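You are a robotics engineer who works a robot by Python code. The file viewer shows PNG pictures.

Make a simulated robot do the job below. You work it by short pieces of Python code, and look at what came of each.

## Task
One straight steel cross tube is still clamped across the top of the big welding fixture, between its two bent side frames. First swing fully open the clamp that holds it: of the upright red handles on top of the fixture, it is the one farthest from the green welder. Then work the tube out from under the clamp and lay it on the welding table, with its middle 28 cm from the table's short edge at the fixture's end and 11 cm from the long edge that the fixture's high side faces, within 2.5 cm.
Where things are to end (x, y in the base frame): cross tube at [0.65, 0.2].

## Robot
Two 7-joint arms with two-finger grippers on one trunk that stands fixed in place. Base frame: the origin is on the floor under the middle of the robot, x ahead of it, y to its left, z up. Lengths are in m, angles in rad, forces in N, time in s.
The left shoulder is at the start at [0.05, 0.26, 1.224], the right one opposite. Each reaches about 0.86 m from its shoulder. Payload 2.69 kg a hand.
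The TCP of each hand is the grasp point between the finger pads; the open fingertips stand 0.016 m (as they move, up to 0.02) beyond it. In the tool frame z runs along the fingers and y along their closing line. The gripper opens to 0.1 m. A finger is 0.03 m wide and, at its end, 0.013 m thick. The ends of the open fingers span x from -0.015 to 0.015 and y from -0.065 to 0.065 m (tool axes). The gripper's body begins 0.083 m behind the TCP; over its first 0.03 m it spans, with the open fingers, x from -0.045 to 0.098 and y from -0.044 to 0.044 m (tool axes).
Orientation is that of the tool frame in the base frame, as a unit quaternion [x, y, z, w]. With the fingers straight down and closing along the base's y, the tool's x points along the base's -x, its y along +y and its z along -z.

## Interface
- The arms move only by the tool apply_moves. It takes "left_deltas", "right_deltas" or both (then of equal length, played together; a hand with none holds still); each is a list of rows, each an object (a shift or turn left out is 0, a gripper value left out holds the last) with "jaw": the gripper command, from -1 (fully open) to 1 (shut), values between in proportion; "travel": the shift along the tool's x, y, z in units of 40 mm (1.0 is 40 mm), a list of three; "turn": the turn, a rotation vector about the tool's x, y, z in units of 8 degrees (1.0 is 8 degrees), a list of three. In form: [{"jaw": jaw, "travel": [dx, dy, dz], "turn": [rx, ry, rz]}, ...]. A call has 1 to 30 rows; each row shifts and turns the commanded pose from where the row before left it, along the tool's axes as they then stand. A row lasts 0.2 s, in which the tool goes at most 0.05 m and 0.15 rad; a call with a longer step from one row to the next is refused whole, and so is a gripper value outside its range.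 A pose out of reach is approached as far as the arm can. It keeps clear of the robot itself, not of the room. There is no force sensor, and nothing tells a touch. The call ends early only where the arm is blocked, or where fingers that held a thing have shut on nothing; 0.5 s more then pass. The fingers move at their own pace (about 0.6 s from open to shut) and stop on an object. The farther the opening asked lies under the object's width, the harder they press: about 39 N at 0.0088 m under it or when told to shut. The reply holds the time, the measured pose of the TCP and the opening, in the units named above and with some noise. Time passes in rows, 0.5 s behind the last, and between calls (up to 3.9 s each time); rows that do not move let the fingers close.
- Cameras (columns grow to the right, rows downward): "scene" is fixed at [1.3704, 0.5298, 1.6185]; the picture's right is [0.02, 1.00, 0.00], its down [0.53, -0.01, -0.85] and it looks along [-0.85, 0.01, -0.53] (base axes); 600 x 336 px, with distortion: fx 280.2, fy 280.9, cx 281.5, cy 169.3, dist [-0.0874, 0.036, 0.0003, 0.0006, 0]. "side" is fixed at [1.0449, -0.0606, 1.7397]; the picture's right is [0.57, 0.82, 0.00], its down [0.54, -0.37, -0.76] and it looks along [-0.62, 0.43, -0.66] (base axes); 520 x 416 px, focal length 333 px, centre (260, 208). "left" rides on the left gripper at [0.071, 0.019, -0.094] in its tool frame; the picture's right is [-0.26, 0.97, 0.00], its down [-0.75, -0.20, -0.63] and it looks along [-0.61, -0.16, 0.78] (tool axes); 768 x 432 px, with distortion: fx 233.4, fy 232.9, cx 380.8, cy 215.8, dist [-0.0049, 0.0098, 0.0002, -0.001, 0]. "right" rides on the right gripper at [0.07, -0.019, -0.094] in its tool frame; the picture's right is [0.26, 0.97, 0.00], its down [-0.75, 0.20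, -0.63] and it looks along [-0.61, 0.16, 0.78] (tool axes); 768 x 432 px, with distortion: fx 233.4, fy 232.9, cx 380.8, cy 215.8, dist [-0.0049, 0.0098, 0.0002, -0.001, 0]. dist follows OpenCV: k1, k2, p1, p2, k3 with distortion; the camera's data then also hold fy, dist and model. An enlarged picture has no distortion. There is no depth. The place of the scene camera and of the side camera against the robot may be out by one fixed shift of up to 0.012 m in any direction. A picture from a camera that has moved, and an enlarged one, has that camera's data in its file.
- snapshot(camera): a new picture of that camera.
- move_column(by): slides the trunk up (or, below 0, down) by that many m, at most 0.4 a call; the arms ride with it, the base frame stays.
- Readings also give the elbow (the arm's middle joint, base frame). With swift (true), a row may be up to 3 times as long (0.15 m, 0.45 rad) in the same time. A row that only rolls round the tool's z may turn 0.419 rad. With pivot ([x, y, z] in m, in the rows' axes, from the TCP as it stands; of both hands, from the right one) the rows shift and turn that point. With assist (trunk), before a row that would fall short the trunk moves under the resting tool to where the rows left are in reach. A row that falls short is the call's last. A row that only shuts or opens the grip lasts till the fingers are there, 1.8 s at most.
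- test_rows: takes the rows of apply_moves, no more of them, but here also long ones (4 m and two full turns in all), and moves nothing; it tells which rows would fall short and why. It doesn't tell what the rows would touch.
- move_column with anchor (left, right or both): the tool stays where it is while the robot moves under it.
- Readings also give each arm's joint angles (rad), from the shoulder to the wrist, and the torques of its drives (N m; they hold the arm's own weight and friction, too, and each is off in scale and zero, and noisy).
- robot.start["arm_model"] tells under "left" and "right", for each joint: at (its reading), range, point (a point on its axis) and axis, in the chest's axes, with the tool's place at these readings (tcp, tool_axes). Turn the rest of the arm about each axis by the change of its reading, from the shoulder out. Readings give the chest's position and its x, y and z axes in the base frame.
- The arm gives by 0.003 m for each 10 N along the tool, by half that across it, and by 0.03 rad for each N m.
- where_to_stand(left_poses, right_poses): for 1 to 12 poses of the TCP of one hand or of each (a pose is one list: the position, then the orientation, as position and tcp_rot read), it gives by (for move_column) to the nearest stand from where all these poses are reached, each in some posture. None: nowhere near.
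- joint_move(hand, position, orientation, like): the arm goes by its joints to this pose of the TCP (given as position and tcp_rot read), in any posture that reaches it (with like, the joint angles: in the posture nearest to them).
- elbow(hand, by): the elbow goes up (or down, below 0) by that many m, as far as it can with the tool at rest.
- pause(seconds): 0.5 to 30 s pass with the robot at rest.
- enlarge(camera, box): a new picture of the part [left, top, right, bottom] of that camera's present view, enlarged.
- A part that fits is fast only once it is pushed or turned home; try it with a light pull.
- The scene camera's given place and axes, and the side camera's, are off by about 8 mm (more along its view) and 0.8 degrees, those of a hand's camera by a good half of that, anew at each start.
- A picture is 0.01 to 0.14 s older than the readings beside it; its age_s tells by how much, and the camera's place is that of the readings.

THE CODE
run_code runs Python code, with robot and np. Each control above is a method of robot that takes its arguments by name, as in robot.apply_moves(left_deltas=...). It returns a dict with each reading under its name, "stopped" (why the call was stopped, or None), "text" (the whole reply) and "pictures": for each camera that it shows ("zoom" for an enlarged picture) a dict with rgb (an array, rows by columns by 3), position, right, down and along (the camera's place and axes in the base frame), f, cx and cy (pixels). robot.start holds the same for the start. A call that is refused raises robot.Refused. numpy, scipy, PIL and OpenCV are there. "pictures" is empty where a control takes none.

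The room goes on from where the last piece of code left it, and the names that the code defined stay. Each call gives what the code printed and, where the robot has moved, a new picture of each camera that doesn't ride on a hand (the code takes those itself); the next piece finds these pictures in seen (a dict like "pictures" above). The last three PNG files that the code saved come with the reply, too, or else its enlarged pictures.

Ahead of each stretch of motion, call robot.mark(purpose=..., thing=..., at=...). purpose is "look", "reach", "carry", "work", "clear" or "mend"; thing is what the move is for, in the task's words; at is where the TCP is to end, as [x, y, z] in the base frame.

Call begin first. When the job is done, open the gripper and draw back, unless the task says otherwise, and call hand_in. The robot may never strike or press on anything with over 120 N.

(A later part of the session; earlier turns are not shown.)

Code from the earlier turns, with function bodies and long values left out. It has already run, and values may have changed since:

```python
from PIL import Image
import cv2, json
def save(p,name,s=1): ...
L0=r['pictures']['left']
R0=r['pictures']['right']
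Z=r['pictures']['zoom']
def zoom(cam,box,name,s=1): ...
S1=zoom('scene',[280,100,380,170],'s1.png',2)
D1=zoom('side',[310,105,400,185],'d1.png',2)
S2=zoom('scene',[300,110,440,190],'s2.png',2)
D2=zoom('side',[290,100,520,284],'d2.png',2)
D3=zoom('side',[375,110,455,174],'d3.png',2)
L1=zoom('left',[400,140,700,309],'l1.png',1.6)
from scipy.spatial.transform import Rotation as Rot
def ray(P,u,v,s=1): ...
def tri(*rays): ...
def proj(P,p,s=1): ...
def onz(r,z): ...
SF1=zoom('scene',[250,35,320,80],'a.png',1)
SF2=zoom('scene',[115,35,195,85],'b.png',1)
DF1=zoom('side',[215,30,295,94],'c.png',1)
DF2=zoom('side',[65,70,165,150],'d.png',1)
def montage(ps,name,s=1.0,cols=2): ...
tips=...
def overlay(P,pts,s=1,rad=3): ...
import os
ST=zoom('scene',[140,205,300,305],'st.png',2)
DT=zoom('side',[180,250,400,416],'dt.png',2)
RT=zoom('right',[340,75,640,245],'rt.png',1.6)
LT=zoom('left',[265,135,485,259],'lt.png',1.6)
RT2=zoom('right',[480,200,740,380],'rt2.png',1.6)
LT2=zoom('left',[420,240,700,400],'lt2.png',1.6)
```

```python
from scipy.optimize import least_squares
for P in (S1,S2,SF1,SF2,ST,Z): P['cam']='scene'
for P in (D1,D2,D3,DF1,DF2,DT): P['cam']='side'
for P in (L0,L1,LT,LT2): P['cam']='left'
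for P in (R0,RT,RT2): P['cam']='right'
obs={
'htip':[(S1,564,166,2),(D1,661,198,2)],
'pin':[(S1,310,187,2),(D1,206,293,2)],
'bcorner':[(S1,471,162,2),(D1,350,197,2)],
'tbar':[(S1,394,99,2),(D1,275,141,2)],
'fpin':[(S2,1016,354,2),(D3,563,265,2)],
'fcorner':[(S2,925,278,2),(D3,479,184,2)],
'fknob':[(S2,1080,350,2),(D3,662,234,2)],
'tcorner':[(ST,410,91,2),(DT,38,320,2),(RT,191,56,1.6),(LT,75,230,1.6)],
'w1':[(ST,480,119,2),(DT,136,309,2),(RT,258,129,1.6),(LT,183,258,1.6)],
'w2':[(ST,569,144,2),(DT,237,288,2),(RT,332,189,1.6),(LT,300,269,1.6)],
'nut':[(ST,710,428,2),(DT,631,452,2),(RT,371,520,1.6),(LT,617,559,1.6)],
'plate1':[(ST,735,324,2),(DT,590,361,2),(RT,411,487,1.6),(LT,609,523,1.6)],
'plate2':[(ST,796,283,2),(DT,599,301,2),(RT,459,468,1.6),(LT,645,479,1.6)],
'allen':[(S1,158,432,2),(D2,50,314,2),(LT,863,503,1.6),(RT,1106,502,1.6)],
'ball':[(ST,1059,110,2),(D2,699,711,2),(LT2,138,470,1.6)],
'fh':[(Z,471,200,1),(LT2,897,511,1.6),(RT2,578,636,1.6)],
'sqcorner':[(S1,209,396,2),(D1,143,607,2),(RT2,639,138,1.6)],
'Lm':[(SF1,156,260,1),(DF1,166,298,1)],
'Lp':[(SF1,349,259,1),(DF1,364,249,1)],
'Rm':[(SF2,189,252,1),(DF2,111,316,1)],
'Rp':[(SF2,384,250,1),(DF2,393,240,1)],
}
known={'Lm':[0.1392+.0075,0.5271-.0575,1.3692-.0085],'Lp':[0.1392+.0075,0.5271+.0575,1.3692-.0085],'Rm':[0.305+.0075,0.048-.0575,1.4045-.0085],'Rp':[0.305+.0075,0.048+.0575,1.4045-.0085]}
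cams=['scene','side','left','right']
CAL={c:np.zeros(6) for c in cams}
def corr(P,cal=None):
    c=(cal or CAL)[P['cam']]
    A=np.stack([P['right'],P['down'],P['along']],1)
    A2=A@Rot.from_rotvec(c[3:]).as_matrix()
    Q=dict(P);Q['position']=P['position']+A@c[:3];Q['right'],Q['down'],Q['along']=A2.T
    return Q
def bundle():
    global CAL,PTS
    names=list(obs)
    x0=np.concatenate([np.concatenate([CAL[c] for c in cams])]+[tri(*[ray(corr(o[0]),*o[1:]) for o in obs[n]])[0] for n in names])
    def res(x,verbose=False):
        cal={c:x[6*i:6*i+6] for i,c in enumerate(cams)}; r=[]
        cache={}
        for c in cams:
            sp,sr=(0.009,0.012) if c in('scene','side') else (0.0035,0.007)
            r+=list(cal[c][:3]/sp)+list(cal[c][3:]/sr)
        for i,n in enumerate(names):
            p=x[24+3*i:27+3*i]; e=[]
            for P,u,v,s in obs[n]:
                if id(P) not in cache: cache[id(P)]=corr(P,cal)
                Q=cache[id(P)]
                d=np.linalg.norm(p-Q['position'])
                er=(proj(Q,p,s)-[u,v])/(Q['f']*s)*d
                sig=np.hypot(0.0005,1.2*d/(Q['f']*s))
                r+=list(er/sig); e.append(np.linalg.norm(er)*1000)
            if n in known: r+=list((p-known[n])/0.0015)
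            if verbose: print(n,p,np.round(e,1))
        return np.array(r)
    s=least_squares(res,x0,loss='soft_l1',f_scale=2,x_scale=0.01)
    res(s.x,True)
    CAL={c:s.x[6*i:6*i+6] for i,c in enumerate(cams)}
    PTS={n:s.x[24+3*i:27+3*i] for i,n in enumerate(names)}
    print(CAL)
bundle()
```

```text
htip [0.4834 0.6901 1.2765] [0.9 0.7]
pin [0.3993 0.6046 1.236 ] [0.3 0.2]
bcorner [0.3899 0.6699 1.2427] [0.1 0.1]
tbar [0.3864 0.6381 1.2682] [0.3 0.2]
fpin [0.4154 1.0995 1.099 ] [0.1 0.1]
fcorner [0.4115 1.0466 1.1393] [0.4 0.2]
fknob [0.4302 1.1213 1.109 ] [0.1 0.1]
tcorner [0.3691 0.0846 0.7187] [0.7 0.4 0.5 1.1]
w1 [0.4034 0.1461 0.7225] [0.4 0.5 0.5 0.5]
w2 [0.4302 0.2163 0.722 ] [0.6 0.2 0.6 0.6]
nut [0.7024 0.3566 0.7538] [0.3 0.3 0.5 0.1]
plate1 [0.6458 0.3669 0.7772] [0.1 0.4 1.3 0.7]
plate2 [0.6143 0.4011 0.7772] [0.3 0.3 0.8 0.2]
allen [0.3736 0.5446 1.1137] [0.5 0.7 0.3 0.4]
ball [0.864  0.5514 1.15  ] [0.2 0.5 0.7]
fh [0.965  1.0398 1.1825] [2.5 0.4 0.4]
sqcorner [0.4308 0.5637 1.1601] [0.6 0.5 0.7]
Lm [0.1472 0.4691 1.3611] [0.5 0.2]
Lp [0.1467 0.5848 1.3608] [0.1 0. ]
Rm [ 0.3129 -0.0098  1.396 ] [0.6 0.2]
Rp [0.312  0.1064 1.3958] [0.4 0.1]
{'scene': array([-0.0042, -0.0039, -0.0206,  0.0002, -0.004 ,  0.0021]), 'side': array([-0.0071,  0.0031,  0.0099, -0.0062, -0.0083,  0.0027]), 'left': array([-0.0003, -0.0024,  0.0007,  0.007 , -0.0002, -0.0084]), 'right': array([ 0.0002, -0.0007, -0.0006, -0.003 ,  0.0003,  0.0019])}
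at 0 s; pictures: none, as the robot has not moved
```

```python
def R_(P,u,v,s=1): return ray(corr(P),u,v,s)
def zoom(cam,box,name=None,s=1):
    r=robot.enlarge(camera=cam,box=box); Z=r['pictures']['zoom']; Z['cam']=cam
    if name: save(Z,name,s)
    return Z
def crop(P,box,s,name,pts=(),gamma=1):
    a=overlay(corr(P),pts,s)['rgb']
    a=a[int(box[1]*s):int(box[3]*s),int(box[0]*s):int(box[2]*s)]
    if gamma!=1: a=(255*(a/255.)**gamma).astype(np.uint8)
    Image.fromarray(a).save(name)
print('grip bottom',tri(R_(S1,526,274,2),R_(D1,606,338,2)))
print('low pivot',tri(R_(D1,492,551,2),R_(RT2,706,246,1.6)))
print('bar pivot',tri(R_(D1,570,521,2),R_(RT2,711,292,1.6)))
print('spindle nut',tri(R_(D1,426,474,2),R_(RT2,791,209,1.6)))
crop(D1,[150,70,390,330],4,'a.png',gamma=.7)
crop(S1,[170,60,330,260],5,'b.png',gamma=.7)
RC=zoom('right',[610,225,700,290]); crop(RC,[0,0,768,435],1.6,'c.png',gamma=.7)
```

```text
grip bottom (array([0.4834, 0.6797, 1.2352]), [0.0003, 0.0003])
low pivot (array([0.4816, 0.6512, 1.174 ]), [0.0001, 0.0001])
bar pivot (array([0.5001, 0.6592, 1.1906]), [0.0003, 0.0003])
spindle nut (array([0.4434, 0.6621, 1.1769]), [0.0, 0.0])
at 0 s; pictures: a.png, b.png, c.png
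```

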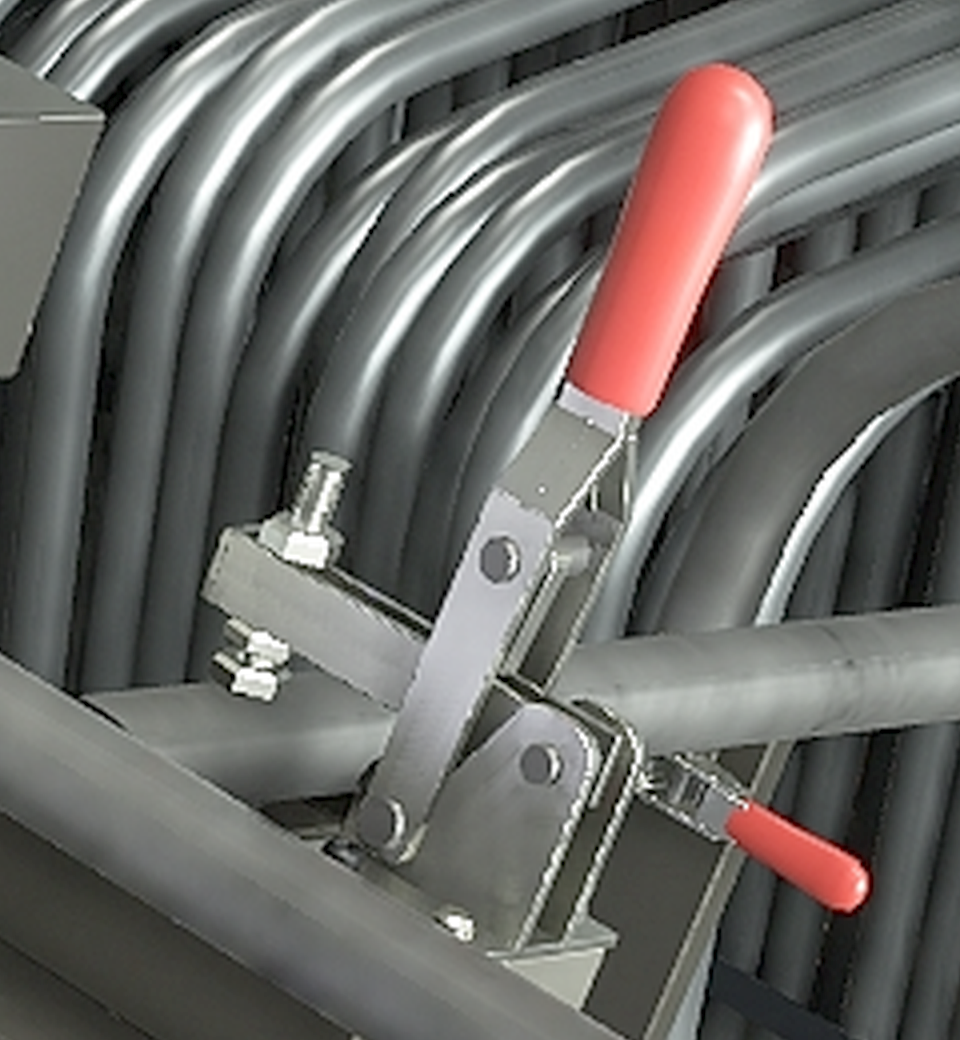

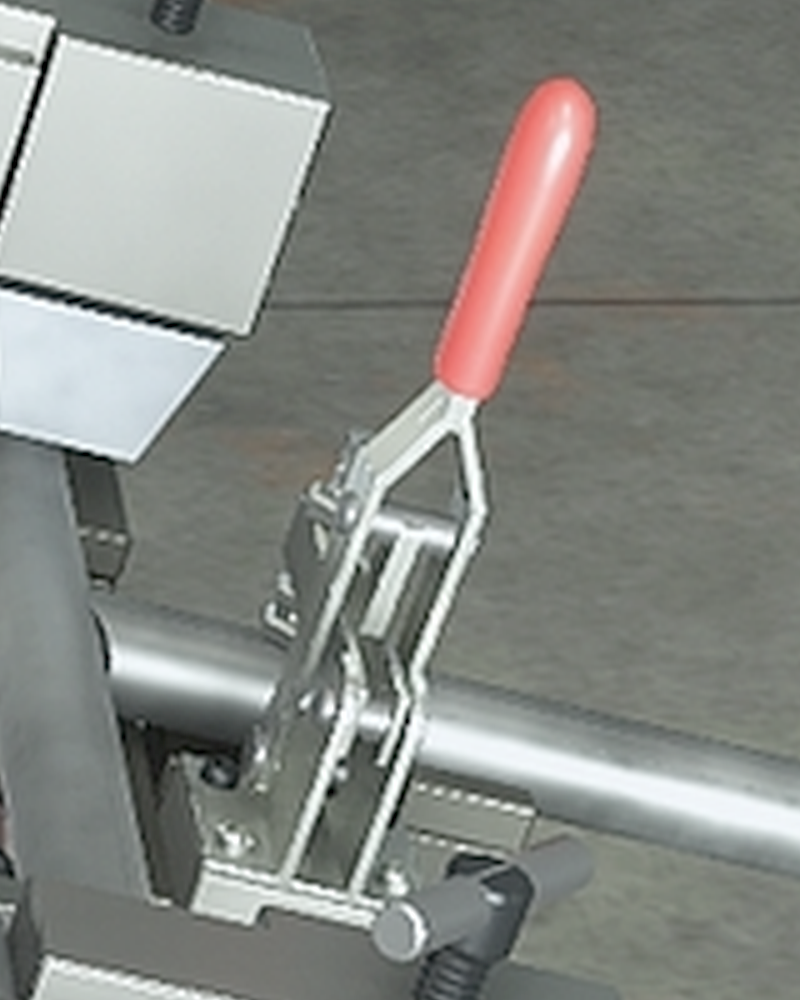

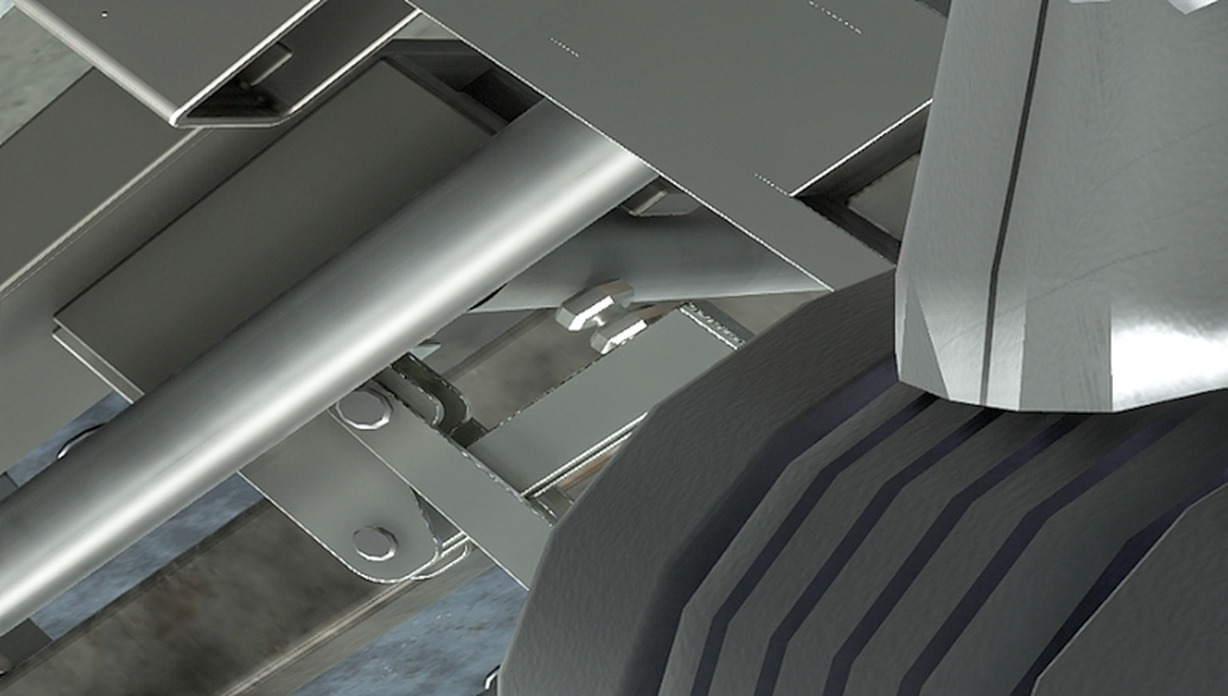

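```python
def plane(P,a,b,s):
    o,d1=R_(P,*a,s);_,d2=R_(P,*b,s);n=np.cross(d1,d2);n/=np.linalg.norm(n);return n,n@o
def line(planes,axis,vals):
    out=[]
    for v in vals:
        A=[p[0] for p in planes]+[np.eye(3)[axis]*100];b=[p[1] for p in planes]+[v*100]
        x=np.linalg.lstsq(np.array(A),np.array(b),rcond=None)[0];out.append(x);print(x,(np.array(A)@x-b)[:-1])
    d=out[-1]-out[0];d/=np.linalg.norm(d);print('dir',d);return out
# cross tube
T=line([plane(S2,(250,298),(800,428),2),plane(D2,(340,234),(545,211),2),plane(L1,(545,417),(1120,194),1.6)],1,[0.64,1.06])
# high side frame
line([plane(S1,(345,310),(370,470),2),plane(D2,(160,220),(450,400),2),plane(RT2,(790,152),(410,415),1.6)],0,[0.42,0.7])
# low frame
line([plane(S2,(930,475),(1080,640),2),plane(D2,(580,222),(1030,441),2),plane(L1,(1128,220),(850,670),1.6)],0,[0.42,0.7])
print('tube far end',tri(R_(S2,912,455,2),R_(D3,500,476,2),R_(L1,1150,195,1.6)))
print('2nd block corner',tri(R_(S1,603,571,2),R_(D2,646,335,2)))
print('2nd block tbar',tri(R_(S1,500,492,2),R_(D2,621,316,2)))
print('2nd block tbar back',tri(R_(S1,567,465,2),R_(D2,599,289,2)))
print('2nd block pin',tri(R_(S1,384,608,2),R_(D2,580,396,2)))
print('cradle bottom corner',tri(R_(S2,771,507,2),R_(D3,361,631,2)))
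print('cradle top corner',tri(R_(S2,803,448,2),R_(D3,413,518,2)),tri(R_(S2,842,457,2),R_(D3,451,515,2)))
L2=zoom('left',[620,160,710,215]); crop(L2,[0,0,768,435],1.6,'a.png',gamma=.7)
S3=zoom('scene',[380,145,425,180]); crop(S3,[0,0,600,332],2,'b.png',gamma=.8)
```

```text
[0.4425 0.64   1.1689] [-0.001   0.0009 -0.0001]
[0.4441 1.06   1.0561] [-0.0004  0.0004 -0.0001]
dir [ 0.0037  0.9658 -0.2593]
[0.42   0.6216 1.1751] [ 0.0002 -0.001   0.0008]
[0.7    0.6184 1.175 ] [-0.0005  0.0021 -0.0018]
dir [ 0.9999 -0.0114 -0.0002]
[0.42   1.0433 1.0628] [-0.0017 -0.0014  0.0031]
[0.7    1.0762 1.0436] [ 0.0016  0.0013 -0.0029]
dir [ 0.9909  0.1163 -0.068 ]
tube far end (array([0.4461, 1.0469, 1.0617]), [0.0022, 0.0015, 0.0036])
2nd block corner (array([0.7183, 0.6695, 1.2442]), [0.0007, 0.0007])
2nd block tbar (array([0.716 , 0.6374, 1.2691]), [0.0, 0.0])
2nd block tbar back (array([0.688 , 0.6615, 1.2623]), [0.0005, 0.0005])
2nd block pin (array([0.7264, 0.6042, 1.2366]), [0.0002, 0.0002])
cradle bottom corner (array([0.4583, 0.9765, 1.0388]), [0.0, 0.0])
cradle top corner (array([0.458 , 0.9852, 1.0727]), [0.0006, 0.0006]) (array([0.4578, 1.0052, 1.0669]), [0.0003, 0.0003])
at 0 s; pictures: a.png, b.png
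```

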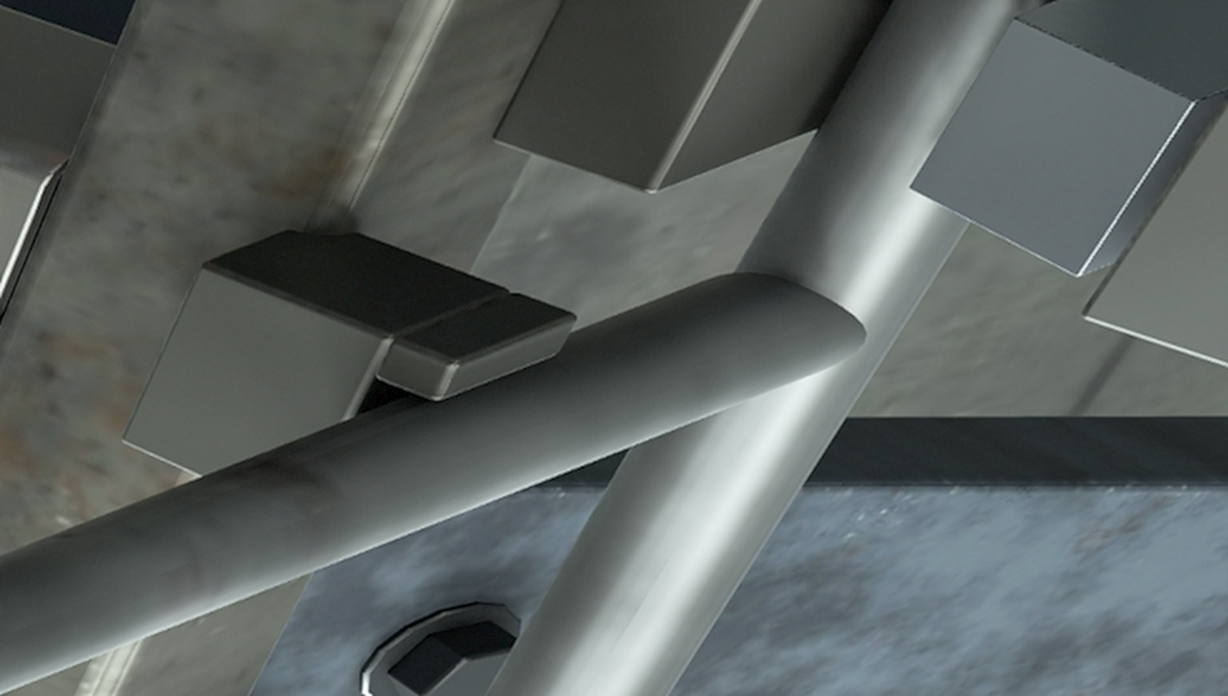

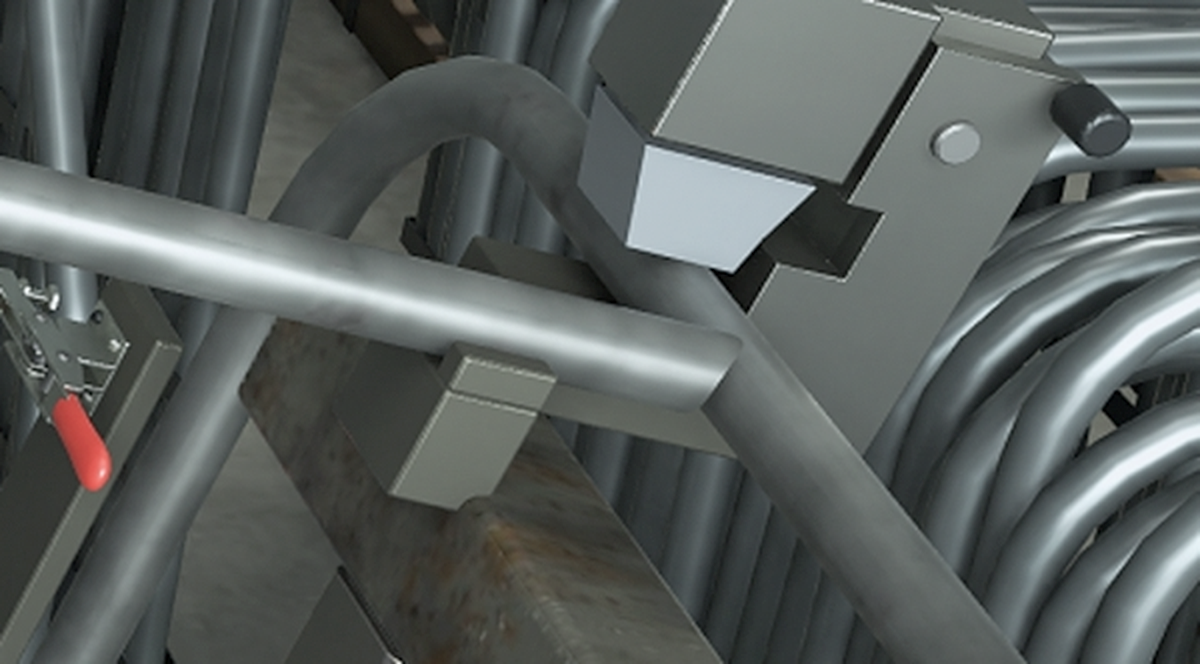

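```python
th=np.radians(15); ex=np.array([1.,0,0]); eu=np.array([0,np.cos(th),-np.sin(th)]); en=np.array([0,np.sin(th),np.cos(th)])
F=np.stack([ex,eu,en],1); O=np.array([0.443,0.6216,1.174])
def fx(p): return F.T@(np.array(p)-O)
def W(q): return O+F@np.array(q,float)
# silhouettes: signed distance of rays to tube axis
def sd(r,o=O,d=eu):
    n=np.cross(r[1],d);n/=np.linalg.norm(n);return (r[0]-o)@n
for nm,P,s,pts in [('S3',S3,2,[(0,157),(0,241),(600,302),(620,392)]),('L2',L2,1.6,[(0,568),(0,685),(650,302),(700,419)]),('D3',D3,2,[(0,494),(0,567),(400,453),(350,527)])]:
    print(nm,[round(sd(R_(P,*p,s)),4) for p in pts])
def cyl(r,rad=0.0112):
    o=fx(r[0]);d=F.T@r[1]
    a=d[0]**2+d[2]**2;b=2*(o[0]*d[0]+o[2]*d[2]);c=o[0]**2+o[2]**2-rad**2
    t=(-b-np.sqrt(max(b*b-4*a*c,0)))/2/a;p=o+t*d
    return round(np.degrees(np.arctan2(p[0],p[2]))),round(p[1],4)
print([cyl(R_(S3,*p,2)) for p in [(725,333),(741,343),(733,365),(718,386),(704,405),(690,411)]])
print([cyl(R_(L2,*p,1.6)) for p in [(735,273),(770,276),(810,292),(845,310),(865,333),(850,358)]])
print([cyl(R_(D3,*p,2)) for p in [(490,446),(505,455),(508,474),(502,494),(485,508)]])
D4=zoom('side',[400,138,430,162]); crop(D4,[0,0,520,416],2,'a.png',gamma=.7)
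D5=zoom('side',[328,140,358,164]); crop(D5,[0,0,520,416],2,'b.png',gamma=.6)
S4=zoom('scene',[300,130,335,158]); crop(S4,[0,0,600,332],2,'c.png',gamma=.7)
```

```text
S3 [np.float64(-0.0083), np.float64(0.0085), np.float64(-0.0078), np.float64(0.0097)]
L2 [np.float64(-0.0077), np.float64(0.0082), np.float64(-0.0095), np.float64(0.0092)]
D3 [np.float64(-0.0093), np.float64(0.0096), np.float64(-0.0084), np.float64(0.0108)]
[(25, np.float64(0.4341)), (33, np.float64(0.4376)), (59, np.float64(0.4362)), (85, np.float64(0.4346)), (113, np.float64(0.4346)), (131, np.float64(0.4338))]
[(-108, np.float64(0.43)), (-91, np.float64(0.4314)), (-67, np.float64(0.4323)), (-45, np.float64(0.4347)), (-22, np.float64(0.4368)), (-4, np.float64(0.435))]
[(17, np.float64(0.4251)), (36, np.float64(0.4294)), (65, np.float64(0.4291)), (96, np.float64(0.4292)), (125, np.float64(0.4275))]
at 0 s; pictures: a.png, b.png, c.png
```

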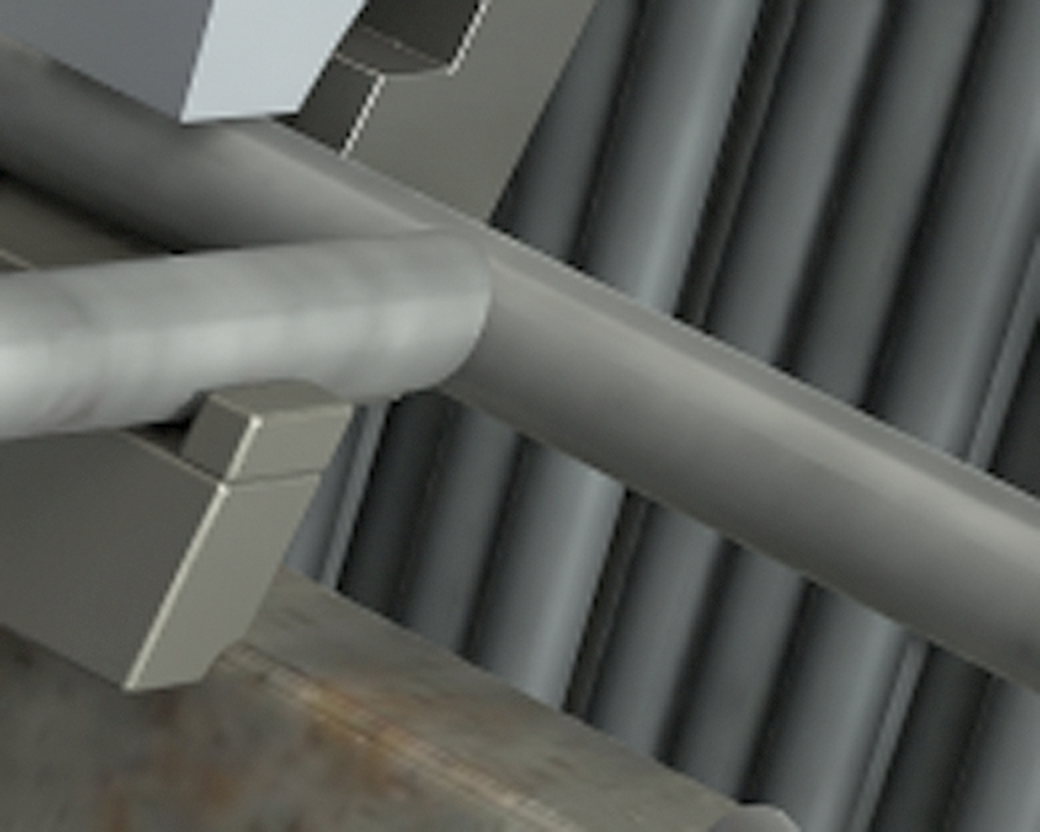

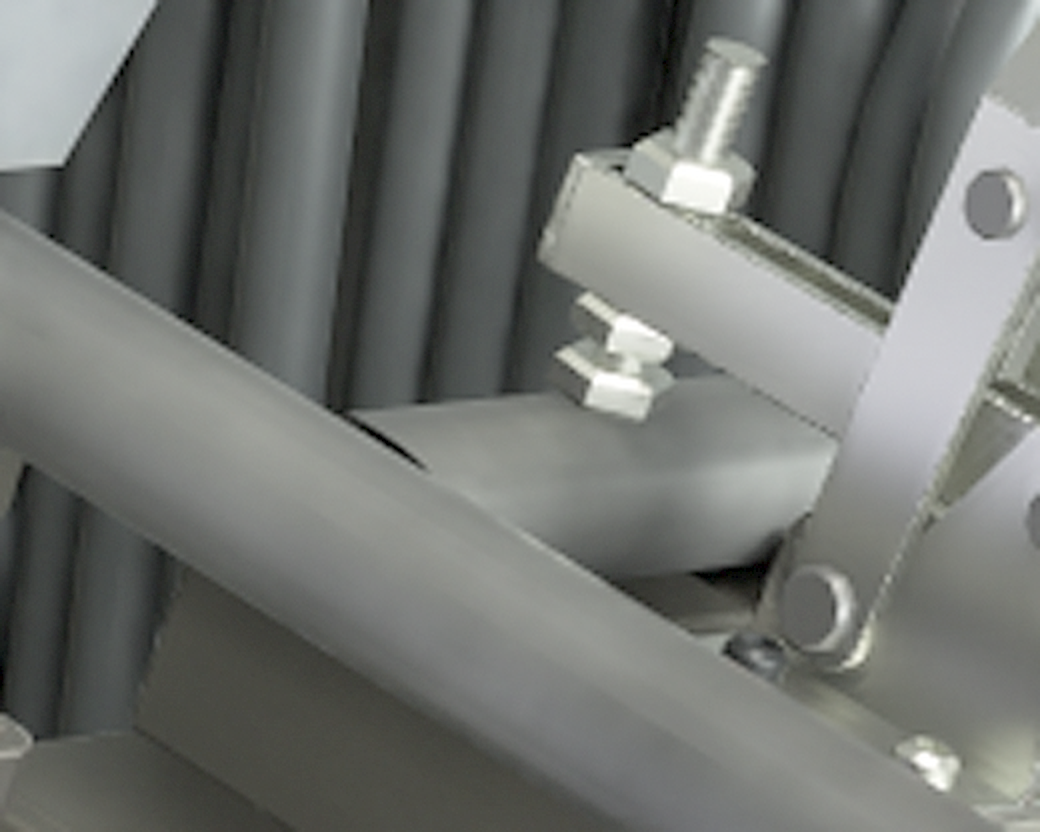

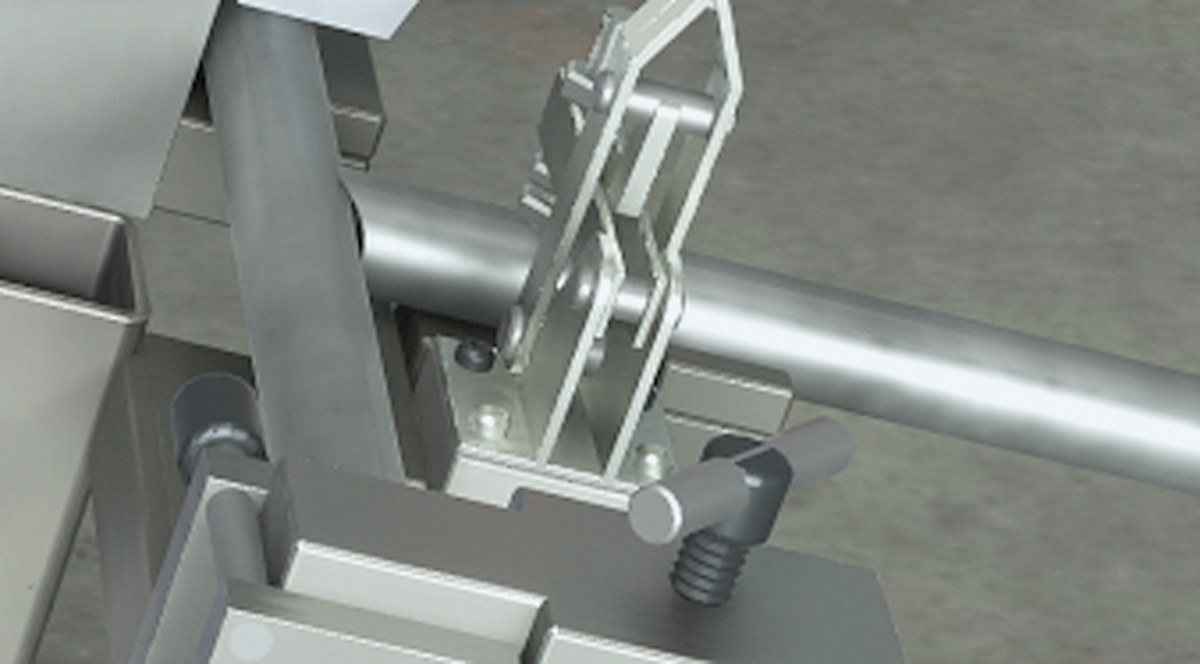

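```python
def onx(r,x):
    o,d=r; return o+d*(x-o[0])/d[0]
def onu(r,u):
    o=fx(r[0]);d=F.T@r[1]; return o+d*(u-o[1])/d[1]
for nm,a,b in [('blk TL',(268,126),(152,223)),('blk TR',(357,147),(243,221)),('knob',(268,87),(38,163)),('tbar front',(394,99),(275,141)),('tbar back',(449,90),(266,103)),('blk corner',(471,162),(350,197)),('blk BL',(202,350),(60,547)),('top back',(290,93),(108,166))]:
    p,e=tri(R_(S1,*a,2),R_(D1,*b,2)); print(nm,p,fx(p),e)
for n in ['htip','fcorner','fpin','fknob','ball','allen','sqcorner']: print(n,fx(PTS[n]))
print('pivA',fx([0.4816,0.6512,1.174]),'pivB',fx([0.5001,0.6592,1.1906]),'gripbot',fx([0.4834,0.6797,1.2352]),'spindle',fx([0.4434,0.6621,1.1769]))
for p in [(665,172),(630,200),(686,215),(586,325),(628,342),(463,371),(410,410)]: print(p,onu(R_(D1,*p,2),0.04))
print('C',onu(R_(D1,549,419,2),0.029))
PF=zoom('right',[420,180,540,300]); crop(PF,[0,0,768,435],1.4,'a.png',gamma=.6)
PF2=zoom('side',[70,95,110,140]); crop(PF2,[0,0,520,416],1.5,'b.png')
PF3=zoom('scene',[258,52,298,76]); crop(PF3,[0,0,600,332],2,'c.png')
```

```text
blk TL [0.3907 0.588  1.2589] [-0.0523 -0.0544  0.0733] [0.0003, 0.0003]
blk TR [0.3919 0.6235 1.2499] [-0.0511 -0.0178  0.0738] [0.0002, 0.0002]
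knob [0.3384 0.5908 1.2558] [-0.1046 -0.0509  0.071 ] [0.0002, 0.0002]
tbar front [0.3863 0.6381 1.2681] [-0.0567 -0.0084  0.0951] [0.0002, 0.0002]
tbar back [0.3567 0.6638 1.261 ] [-0.0863  0.0182  0.0949] [0.0003, 0.0003]
blk corner [0.3898 0.6699 1.2426] [-0.0532  0.0289  0.0787] [0.0001, 0.0001]
blk BL [0.3943 0.5623 1.1625] [-0.0487 -0.0543 -0.0265] [0.0002, 0.0002]
top back [0.3597 0.5985 1.261 ] [-0.0833 -0.0448  0.0781] [0.0, 0.0]
htip [0.0404 0.0397 0.1167]
fcorner [-0.0315  0.4195  0.0765]
fpin [-0.0276  0.4811  0.0513]
fknob [-0.0128  0.4995  0.0665]
ball [ 0.421  -0.0616 -0.0413]
allen [-0.0694 -0.0588 -0.0782]
sqcorner [-0.0122 -0.0524 -0.0284]
pivA [0.0386 0.0286 0.0077] pivB [0.0571 0.032  0.0258] gripbot [0.0404 0.0403 0.0742] spindle [0.0004 0.0384 0.0133]
(665, 172) [0.0385 0.04   0.1227]
(630, 200) [0.0312 0.04   0.1116]
(686, 215) [0.0499 0.04   0.1149]
(586, 325) [0.0327 0.04   0.075 ]
(628, 342) [0.0477 0.04   0.0764]
(463, 371) [-0.0012  0.04    0.0457]
(410, 410) [-0.0142  0.04    0.0273]
C [0.04  0.029 0.05 ]
at 0 s; pictures: a.png, b.png, c.png
```

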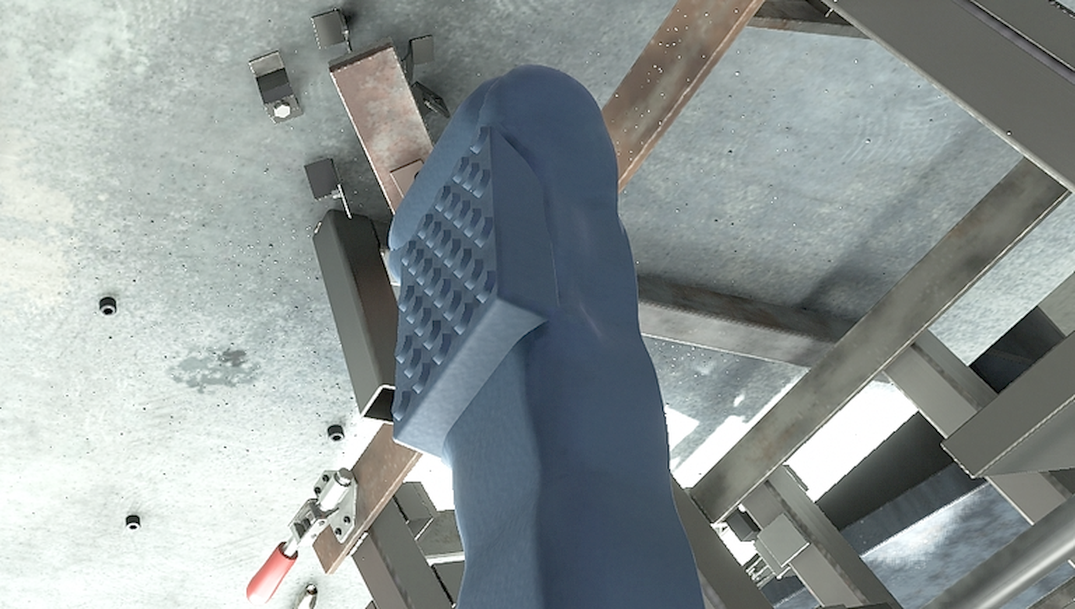

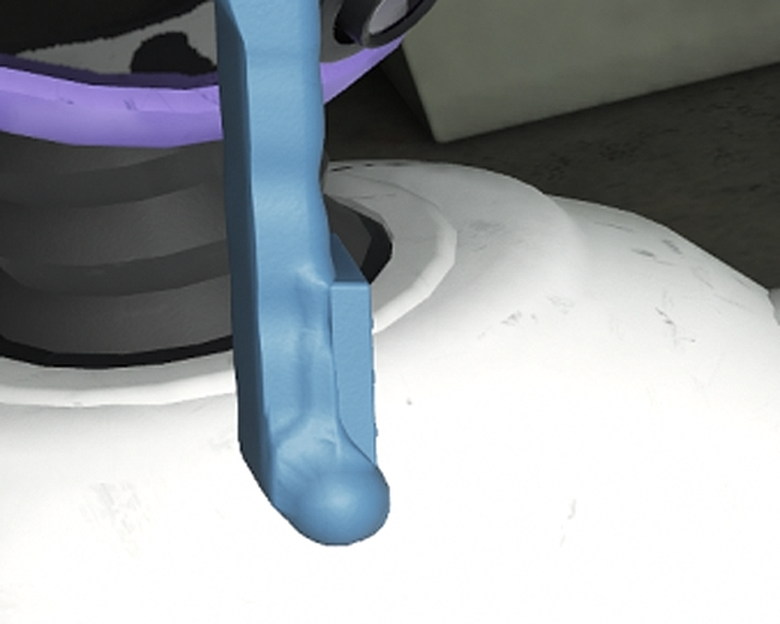

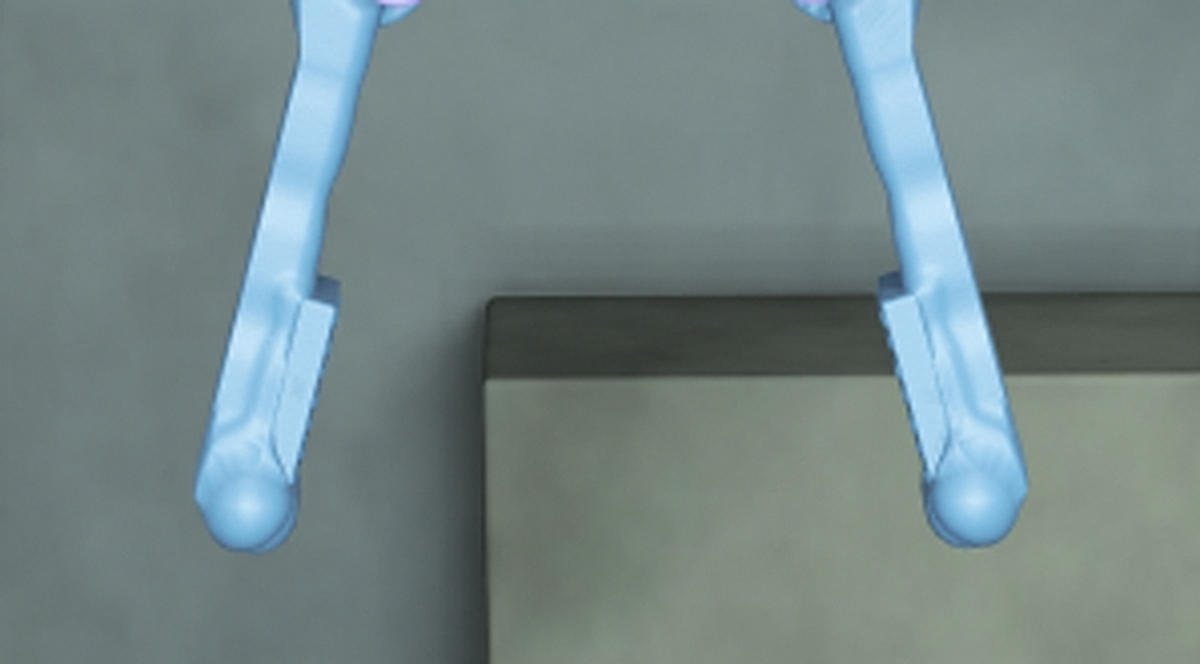

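```python
from scipy.spatial.transform import Slerp
AM=robot.start['arm_model']['left']; Q0=np.array(AM['at']); RNG=np.array(AM['range']); JP=np.array(AM['point']); JA=np.array(AM['axis']); JA/=np.linalg.norm(JA,axis=1)[:,None]
CH=np.array([0,0,1.2245])
def fk(q,ch=None):
    ch=CH if ch is None else ch
    Rm=np.eye(3);t=np.zeros(3);pts=[]
    for i in range(7):
        pts.append(Rm@JP[i]+t+ch)
        Ri=Rot.from_rotvec(JA[i]*(q[i]-Q0[i])).as_matrix()
        t=t+Rm@(JP[i]-Ri@JP[i]);Rm=Rm@Ri
    return Rm@AM['tcp']+t+ch,Rm@np.array(AM['tool_axes']).T,np.array(pts)
def ik(p,Rm,q0,ch=None):
    def f(q):
        a,b,_=fk(q,ch);return np.r_[(a-p)*100,Rot.from_matrix(b.T@Rm).as_rotvec()*20,(q-q0)*0.05]
    s=least_squares(f,np.clip(q0,RNG[:,0]+1e-4,RNG[:,1]-1e-4),bounds=(RNG[:,0],RNG[:,1]));return s.x,np.linalg.norm(s.fun[:6])
def boxpts(lo,hi,st=0.004):
    g=np.stack(np.meshgrid(*[np.linspace(a,b,max(2,int((b-a)/st)+1)) for a,b in zip(lo,hi)],indexing='ij'),-1).reshape(-1,3)
    m=np.any(np.isclose(g,lo)|np.isclose(g,hi),axis=1);return g[m]@F.T+O
OB={}
for nm,dx in (('b1',0),('b2',0.328)):
    OB[nm]=np.vstack([boxpts([-0.09+dx,-0.056,-0.03],[-0.044+dx,-0.015,0.076]),boxpts([-0.086+dx,-0.046,0.02],[-0.052+dx,0.03,0.08]),boxpts([-0.09+dx,-0.012,0.08],[-0.053+dx,0.022,0.101]),boxpts([-0.115+dx,-0.058,0.064],[-0.09+dx,-0.044,0.078])])
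OB['frame']=boxpts([-0.2,-0.01,-0.01],[0.5,0.01,0.01])
OB['b3']=boxpts([-0.075,0.41,-0.03],[-0.005,0.505,0.1])
OB['lframe']=boxpts([-0.2,0.42,-0.01],[0.2,0.47,0.01])
def sbox(p,lo,hi):
    c=(np.array(lo)+hi)/2;h=(np.array(hi)-lo)/2;d=np.abs(p-c)-h
    return np.linalg.norm(np.maximum(d,0),axis=1)+np.minimum(d.max(1),0)
def handdist(p,Rm,w,pts):
    q=(pts-p)@Rm
    d={'body':sbox(q,[-0.045,-0.046,-0.125],[0.098,0.046,-0.083]).min(),'wrist':sbox(q,[-0.055,-0.055,-0.26],[0.055,0.055,-0.125]).min()}
    a=np.arcsin((w/2+0.0075-0.033)/0.0887);f=[]
    for sg in(1,-1):
        y=q[:,1]*sg-0.033;z=q[:,2]+0.077
        l=np.stack([q[:,0],y*np.cos(a)-z*np.sin(a),y*np.sin(a)+z*np.cos(a)],1)
        f.append(min(sbox(l,[-0.015,-0.0075,0.03],[0.015,0.009,0.096]).min(),sbox(l,[-0.02,-0.01,-0.01],[0.02,0.018,0.03]).min()))
    d['fing']=min(f);return d
def clear(p,Rm,w,ob=None):
    best=(9,)
    for n,pts in (ob or OB).items():
        for k,v in handdist(p,Rm,w,pts).items():
            if v<best[0]: best=(round(float(v),3),n,k)
    return best
PIV=W([0.0395,0.04,0.008])
def hpose(phi,beta,psi,Rg=0.094,dz=0.0):
    phi,beta,psi=np.radians([phi,beta,psi])
    r=np.sin(phi)*ex+np.cos(phi)*en;t=np.cos(phi)*ex-np.sin(phi)*en
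    z=np.cos(psi)*(np.sin(beta)*t+np.cos(beta)*eu)-np.sin(psi)*r
    y=np.cross(z,r);y/=np.linalg.norm(y);x=np.cross(y,z)
    return PIV+Rg*r+dz*z,np.stack([x,y,z],1)
SH=np.array([0.05,0.26,1.2245])
for beta in (15,25,35,45):
  for psi in (10,20,30):
    o=[]
    for phi in (0,60,75,90):
        p,Rm=hpose(phi,beta,psi,dz=0.005);o.append((round(float(np.linalg.norm(p-0.205*Rm[:,2]-SH)),3),clear(p,Rm,0.05 if phi==0 else 0.016)))
    print(beta,psi,o)
```

```text
15 10 [(0.473, (0.01, 'b1', 'body')), (0.583, (0.001, 'b2', 'body')), (0.599, (-0.021, 'b2', 'body')), (0.609, (-0.012, 'b2', 'body'))]
15 20 [(0.492, (0.019, 'b1', 'body')), (0.617, (-0.002, 'b2', 'body')), (0.634, (-0.018, 'b2', 'body')), (0.643, (-0.021, 'b2', 'body'))]
15 30 [(0.516, (0.03, 'b1', 'body')), (0.652, (-0.013, 'b2', 'body')), (0.668, (-0.021, 'b2', 'body')), (0.676, (-0.023, 'b2', 'wrist'))]
25 10 [(0.453, (-0.003, 'b1', 'wrist')), (0.582, (0.013, 'b2', 'body')), (0.604, (-0.02, 'b2', 'body')), (0.619, (-0.011, 'b2', 'body'))]
25 20 [(0.474, (0.011, 'b1', 'body')), (0.616, (0.004, 'b2', 'body')), (0.638, (-0.016, 'b2', 'body')), (0.652, (-0.021, 'b2', 'body'))]
25 30 [(0.5, (0.016, 'b1', 'body')), (0.651, (-0.008, 'b2', 'body')), (0.672, (-0.021, 'b2', 'body')), (0.685, (-0.031, 'b2', 'wrist'))]
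35 10 [(0.439, (-0.009, 'b1', 'wrist')), (0.585, (0.023, 'frame', 'fing')), (0.612, (-0.016, 'b2', 'body')), (0.633, (-0.011, 'b2', 'body'))]
35 20 [(0.462, (-0.0, 'b1', 'body')), (0.619, (0.01, 'b2', 'body')), (0.645, (-0.014, 'b2', 'body')), (0.664, (-0.021, 'b2', 'body'))]
35 30 [(0.49, (0.003, 'b1', 'body')), (0.653, (-0.003, 'b2', 'body')), (0.679, (-0.02, 'b2', 'body')), (0.695, (-0.032, 'b2', 'wrist'))]
45 10 [(0.434, (-0.017, 'b1', 'body')), (0.592, (0.023, 'frame', 'fing')), (0.624, (-0.003, 'b2', 'body')), (0.649, (-0.011, 'b2', 'body'))]
45 20 [(0.457, (-0.011, 'b1', 'body')), (0.626, (0.018, 'b2', 'body')), (0.656, (-0.009, 'b2', 'body')), (0.679, (-0.021, 'b2', 'body'))]
45 30 [(0.485, (0.001, 'b1', 'body')), (0.659, (0.001, 'b2', 'body')), (0.688, (-0.021, 'b2', 'body')), (0.708, (-0.031, 'b2', 'wrist'))]
at 0 s; pictures: none, as the robot has not moved
```

```python
def ori(alpha,lam):
    a,l=np.radians([alpha,lam])
    z0=np.sin(a)*ex-np.cos(a)*en
    z=np.cos(l)*z0+np.sin(l)*eu; x=np.cos(l)*eu-np.sin(l)*z0
    return np.stack([x,np.cross(z,x),z],1)
def ppose(phi,alpha,lam,Rg=0.097,back=0.0):
    Rm=ori(alpha,lam);ph=np.radians(phi)
    r=np.sin(ph)*ex+np.cos(ph)*en;t=np.cos(ph)*ex-np.sin(ph)*en
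    m=np.cross(Rm[:,0],r);m/=np.linalg.norm(m)
    if m@t>0:m=-m
    M=PIV+Rg*r-(0.004+back)*t+(0.0125+0.0075*abs(Rm[:,1]@m))*m
    return M-0.0085*Rm[:,2],Rm
PB=W([0.0571,0.04,0.0258])
BAR=np.vstack([boxpts([-0.015,0.034,0.019],[0.057,0.046,0.033],0.003),boxpts([-0.005,0.035,0.01],[0.005,0.045,0.047],0.003)])
def bar(rho): return (BAR-PB)@Rot.from_rotvec(eu*np.radians(rho)).as_matrix().T+PB
print(fx(bar(90)[0]))
for alpha,lam in [(40,0),(40,15),(30,10),(30,20),(22,15),(22,22),(15,28)]:
    print(alpha,lam)
    for phi in (0,30,45,60,70,90):
        p,Rm=ppose(phi,alpha,lam)
        print('   ',phi,round(float(np.linalg.norm(p-0.205*Rm[:,2]-SH)),3),clear(p,Rm,0),[clear(p,Rm,0,{'bar':bar(min(k*phi,105))})[0] for k in (1,1.4,1.7)])
```

```text
[0.0503 0.034  0.0979]
40 0
    0 0.578 (0.018, 'b1', 'fing') [0.043, 0.043, 0.043]
    30 0.604 (0.044, 'b1', 'fing') [0.037, 0.025, 0.016]
    45 0.611 (0.055, 'b1', 'fing') [0.017, 0.008, -0.0]
    60 0.615 (0.048, 'frame', 'fing') [-0.002, -0.009, -0.008]
    70 0.615 (0.036, 'frame', 'fing') [-0.013, -0.012, -0.011]
    90 0.61 (0.015, 'frame', 'fing') [-0.016, -0.013, -0.013]
40 15
    0 0.539 (0.015, 'b1', 'fing') [0.042, 0.042, 0.042]
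    30 0.566 (0.043, 'b1', 'fing') [0.037, 0.025, 0.016]
    45 0.575 (0.055, 'b1', 'wrist') [0.017, 0.009, -0.0]
    60 0.578 (0.045, 'frame', 'fing') [-0.002, -0.006, -0.008]
    70 0.578 (0.033, 'frame', 'fing') [-0.006, -0.007, -0.008]
    90 0.574 (0.013, 'frame', 'fing') [-0.014, -0.006, -0.006]
30 10
    0 0.579 (0.026, 'b1', 'fing') [0.042, 0.042, 0.042]
    30 0.607 (0.059, 'b1', 'fing') [0.04, 0.029, 0.019]
    45 0.615 (0.064, 'frame', 'fing') [0.029, 0.016, 0.005]
    60 0.619 (0.046, 'frame', 'fing') [0.009, -0.002, -0.008]
    70 0.619 (0.034, 'frame', 'fing') [-0.002, -0.01, -0.008]
    90 0.614 (0.014, 'frame', 'fing') [-0.01, -0.011, -0.011]
30 20
    0 0.554 (0.023, 'b1', 'fing') [0.041, 0.041, 0.041]
    30 0.583 (0.057, 'b1', 'fing') [0.04, 0.029, 0.02]
    45 0.592 (0.062, 'frame', 'fing') [0.03, 0.016, 0.005]
    60 0.596 (0.044, 'frame', 'fing') [0.01, -0.0, -0.007]
    70 0.596 (0.032, 'frame', 'fing') [0.001, -0.003, -0.005]
    90 0.592 (0.012, 'frame', 'fing') [-0.007, -0.001, -0.001]
22 15
    0 0.588 (0.033, 'b1', 'fing') [0.042, 0.042, 0.042]
    30 0.618 (0.07, 'b1', 'fing') [0.041, 0.029, 0.021]
    45 0.627 (0.065, 'frame', 'fing') [0.038, 0.02, 0.008]
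    60 0.631 (0.047, 'frame', 'fing') [0.019, 0.006, -0.004]
    70 0.631 (0.033, 'frame', 'fing') [0.008, -0.005, -0.006]
    90 0.626 (0.013, 'frame', 'fing') [-0.003, -0.005, -0.005]
22 22
    0 0.571 (0.03, 'b1', 'fing') [0.041, 0.041, 0.041]
    30 0.601 (0.068, 'b1', 'fing') [0.041, 0.029, 0.021]
    45 0.611 (0.063, 'frame', 'fing') [0.038, 0.021, 0.008]
    60 0.615 (0.045, 'frame', 'fing') [0.02, 0.007, -0.004]
    70 0.616 (0.031, 'frame', 'fing') [0.008, -0.0, -0.003]
    90 0.61 (0.012, 'frame', 'fing') [0.002, 0.001, 0.001]
15 28
    0 0.574 (0.034, 'b1', 'fing') [0.04, 0.04, 0.04]
    30 0.606 (0.076, 'frame', 'fing') [0.041, 0.029, 0.021]
    45 0.617 (0.063, 'frame', 'fing') [0.042, 0.024, 0.011]
    60 0.622 (0.045, 'frame', 'fing') [0.029, 0.012, -0.0]
    70 0.623 (0.031, 'frame', 'fing') [0.018, 0.005, 0.001]
    90 0.618 (0.011, 'frame', 'fing') [0.013, 0.009, 0.009]
at 0 s; pictures: none, as the robot has not moved
```

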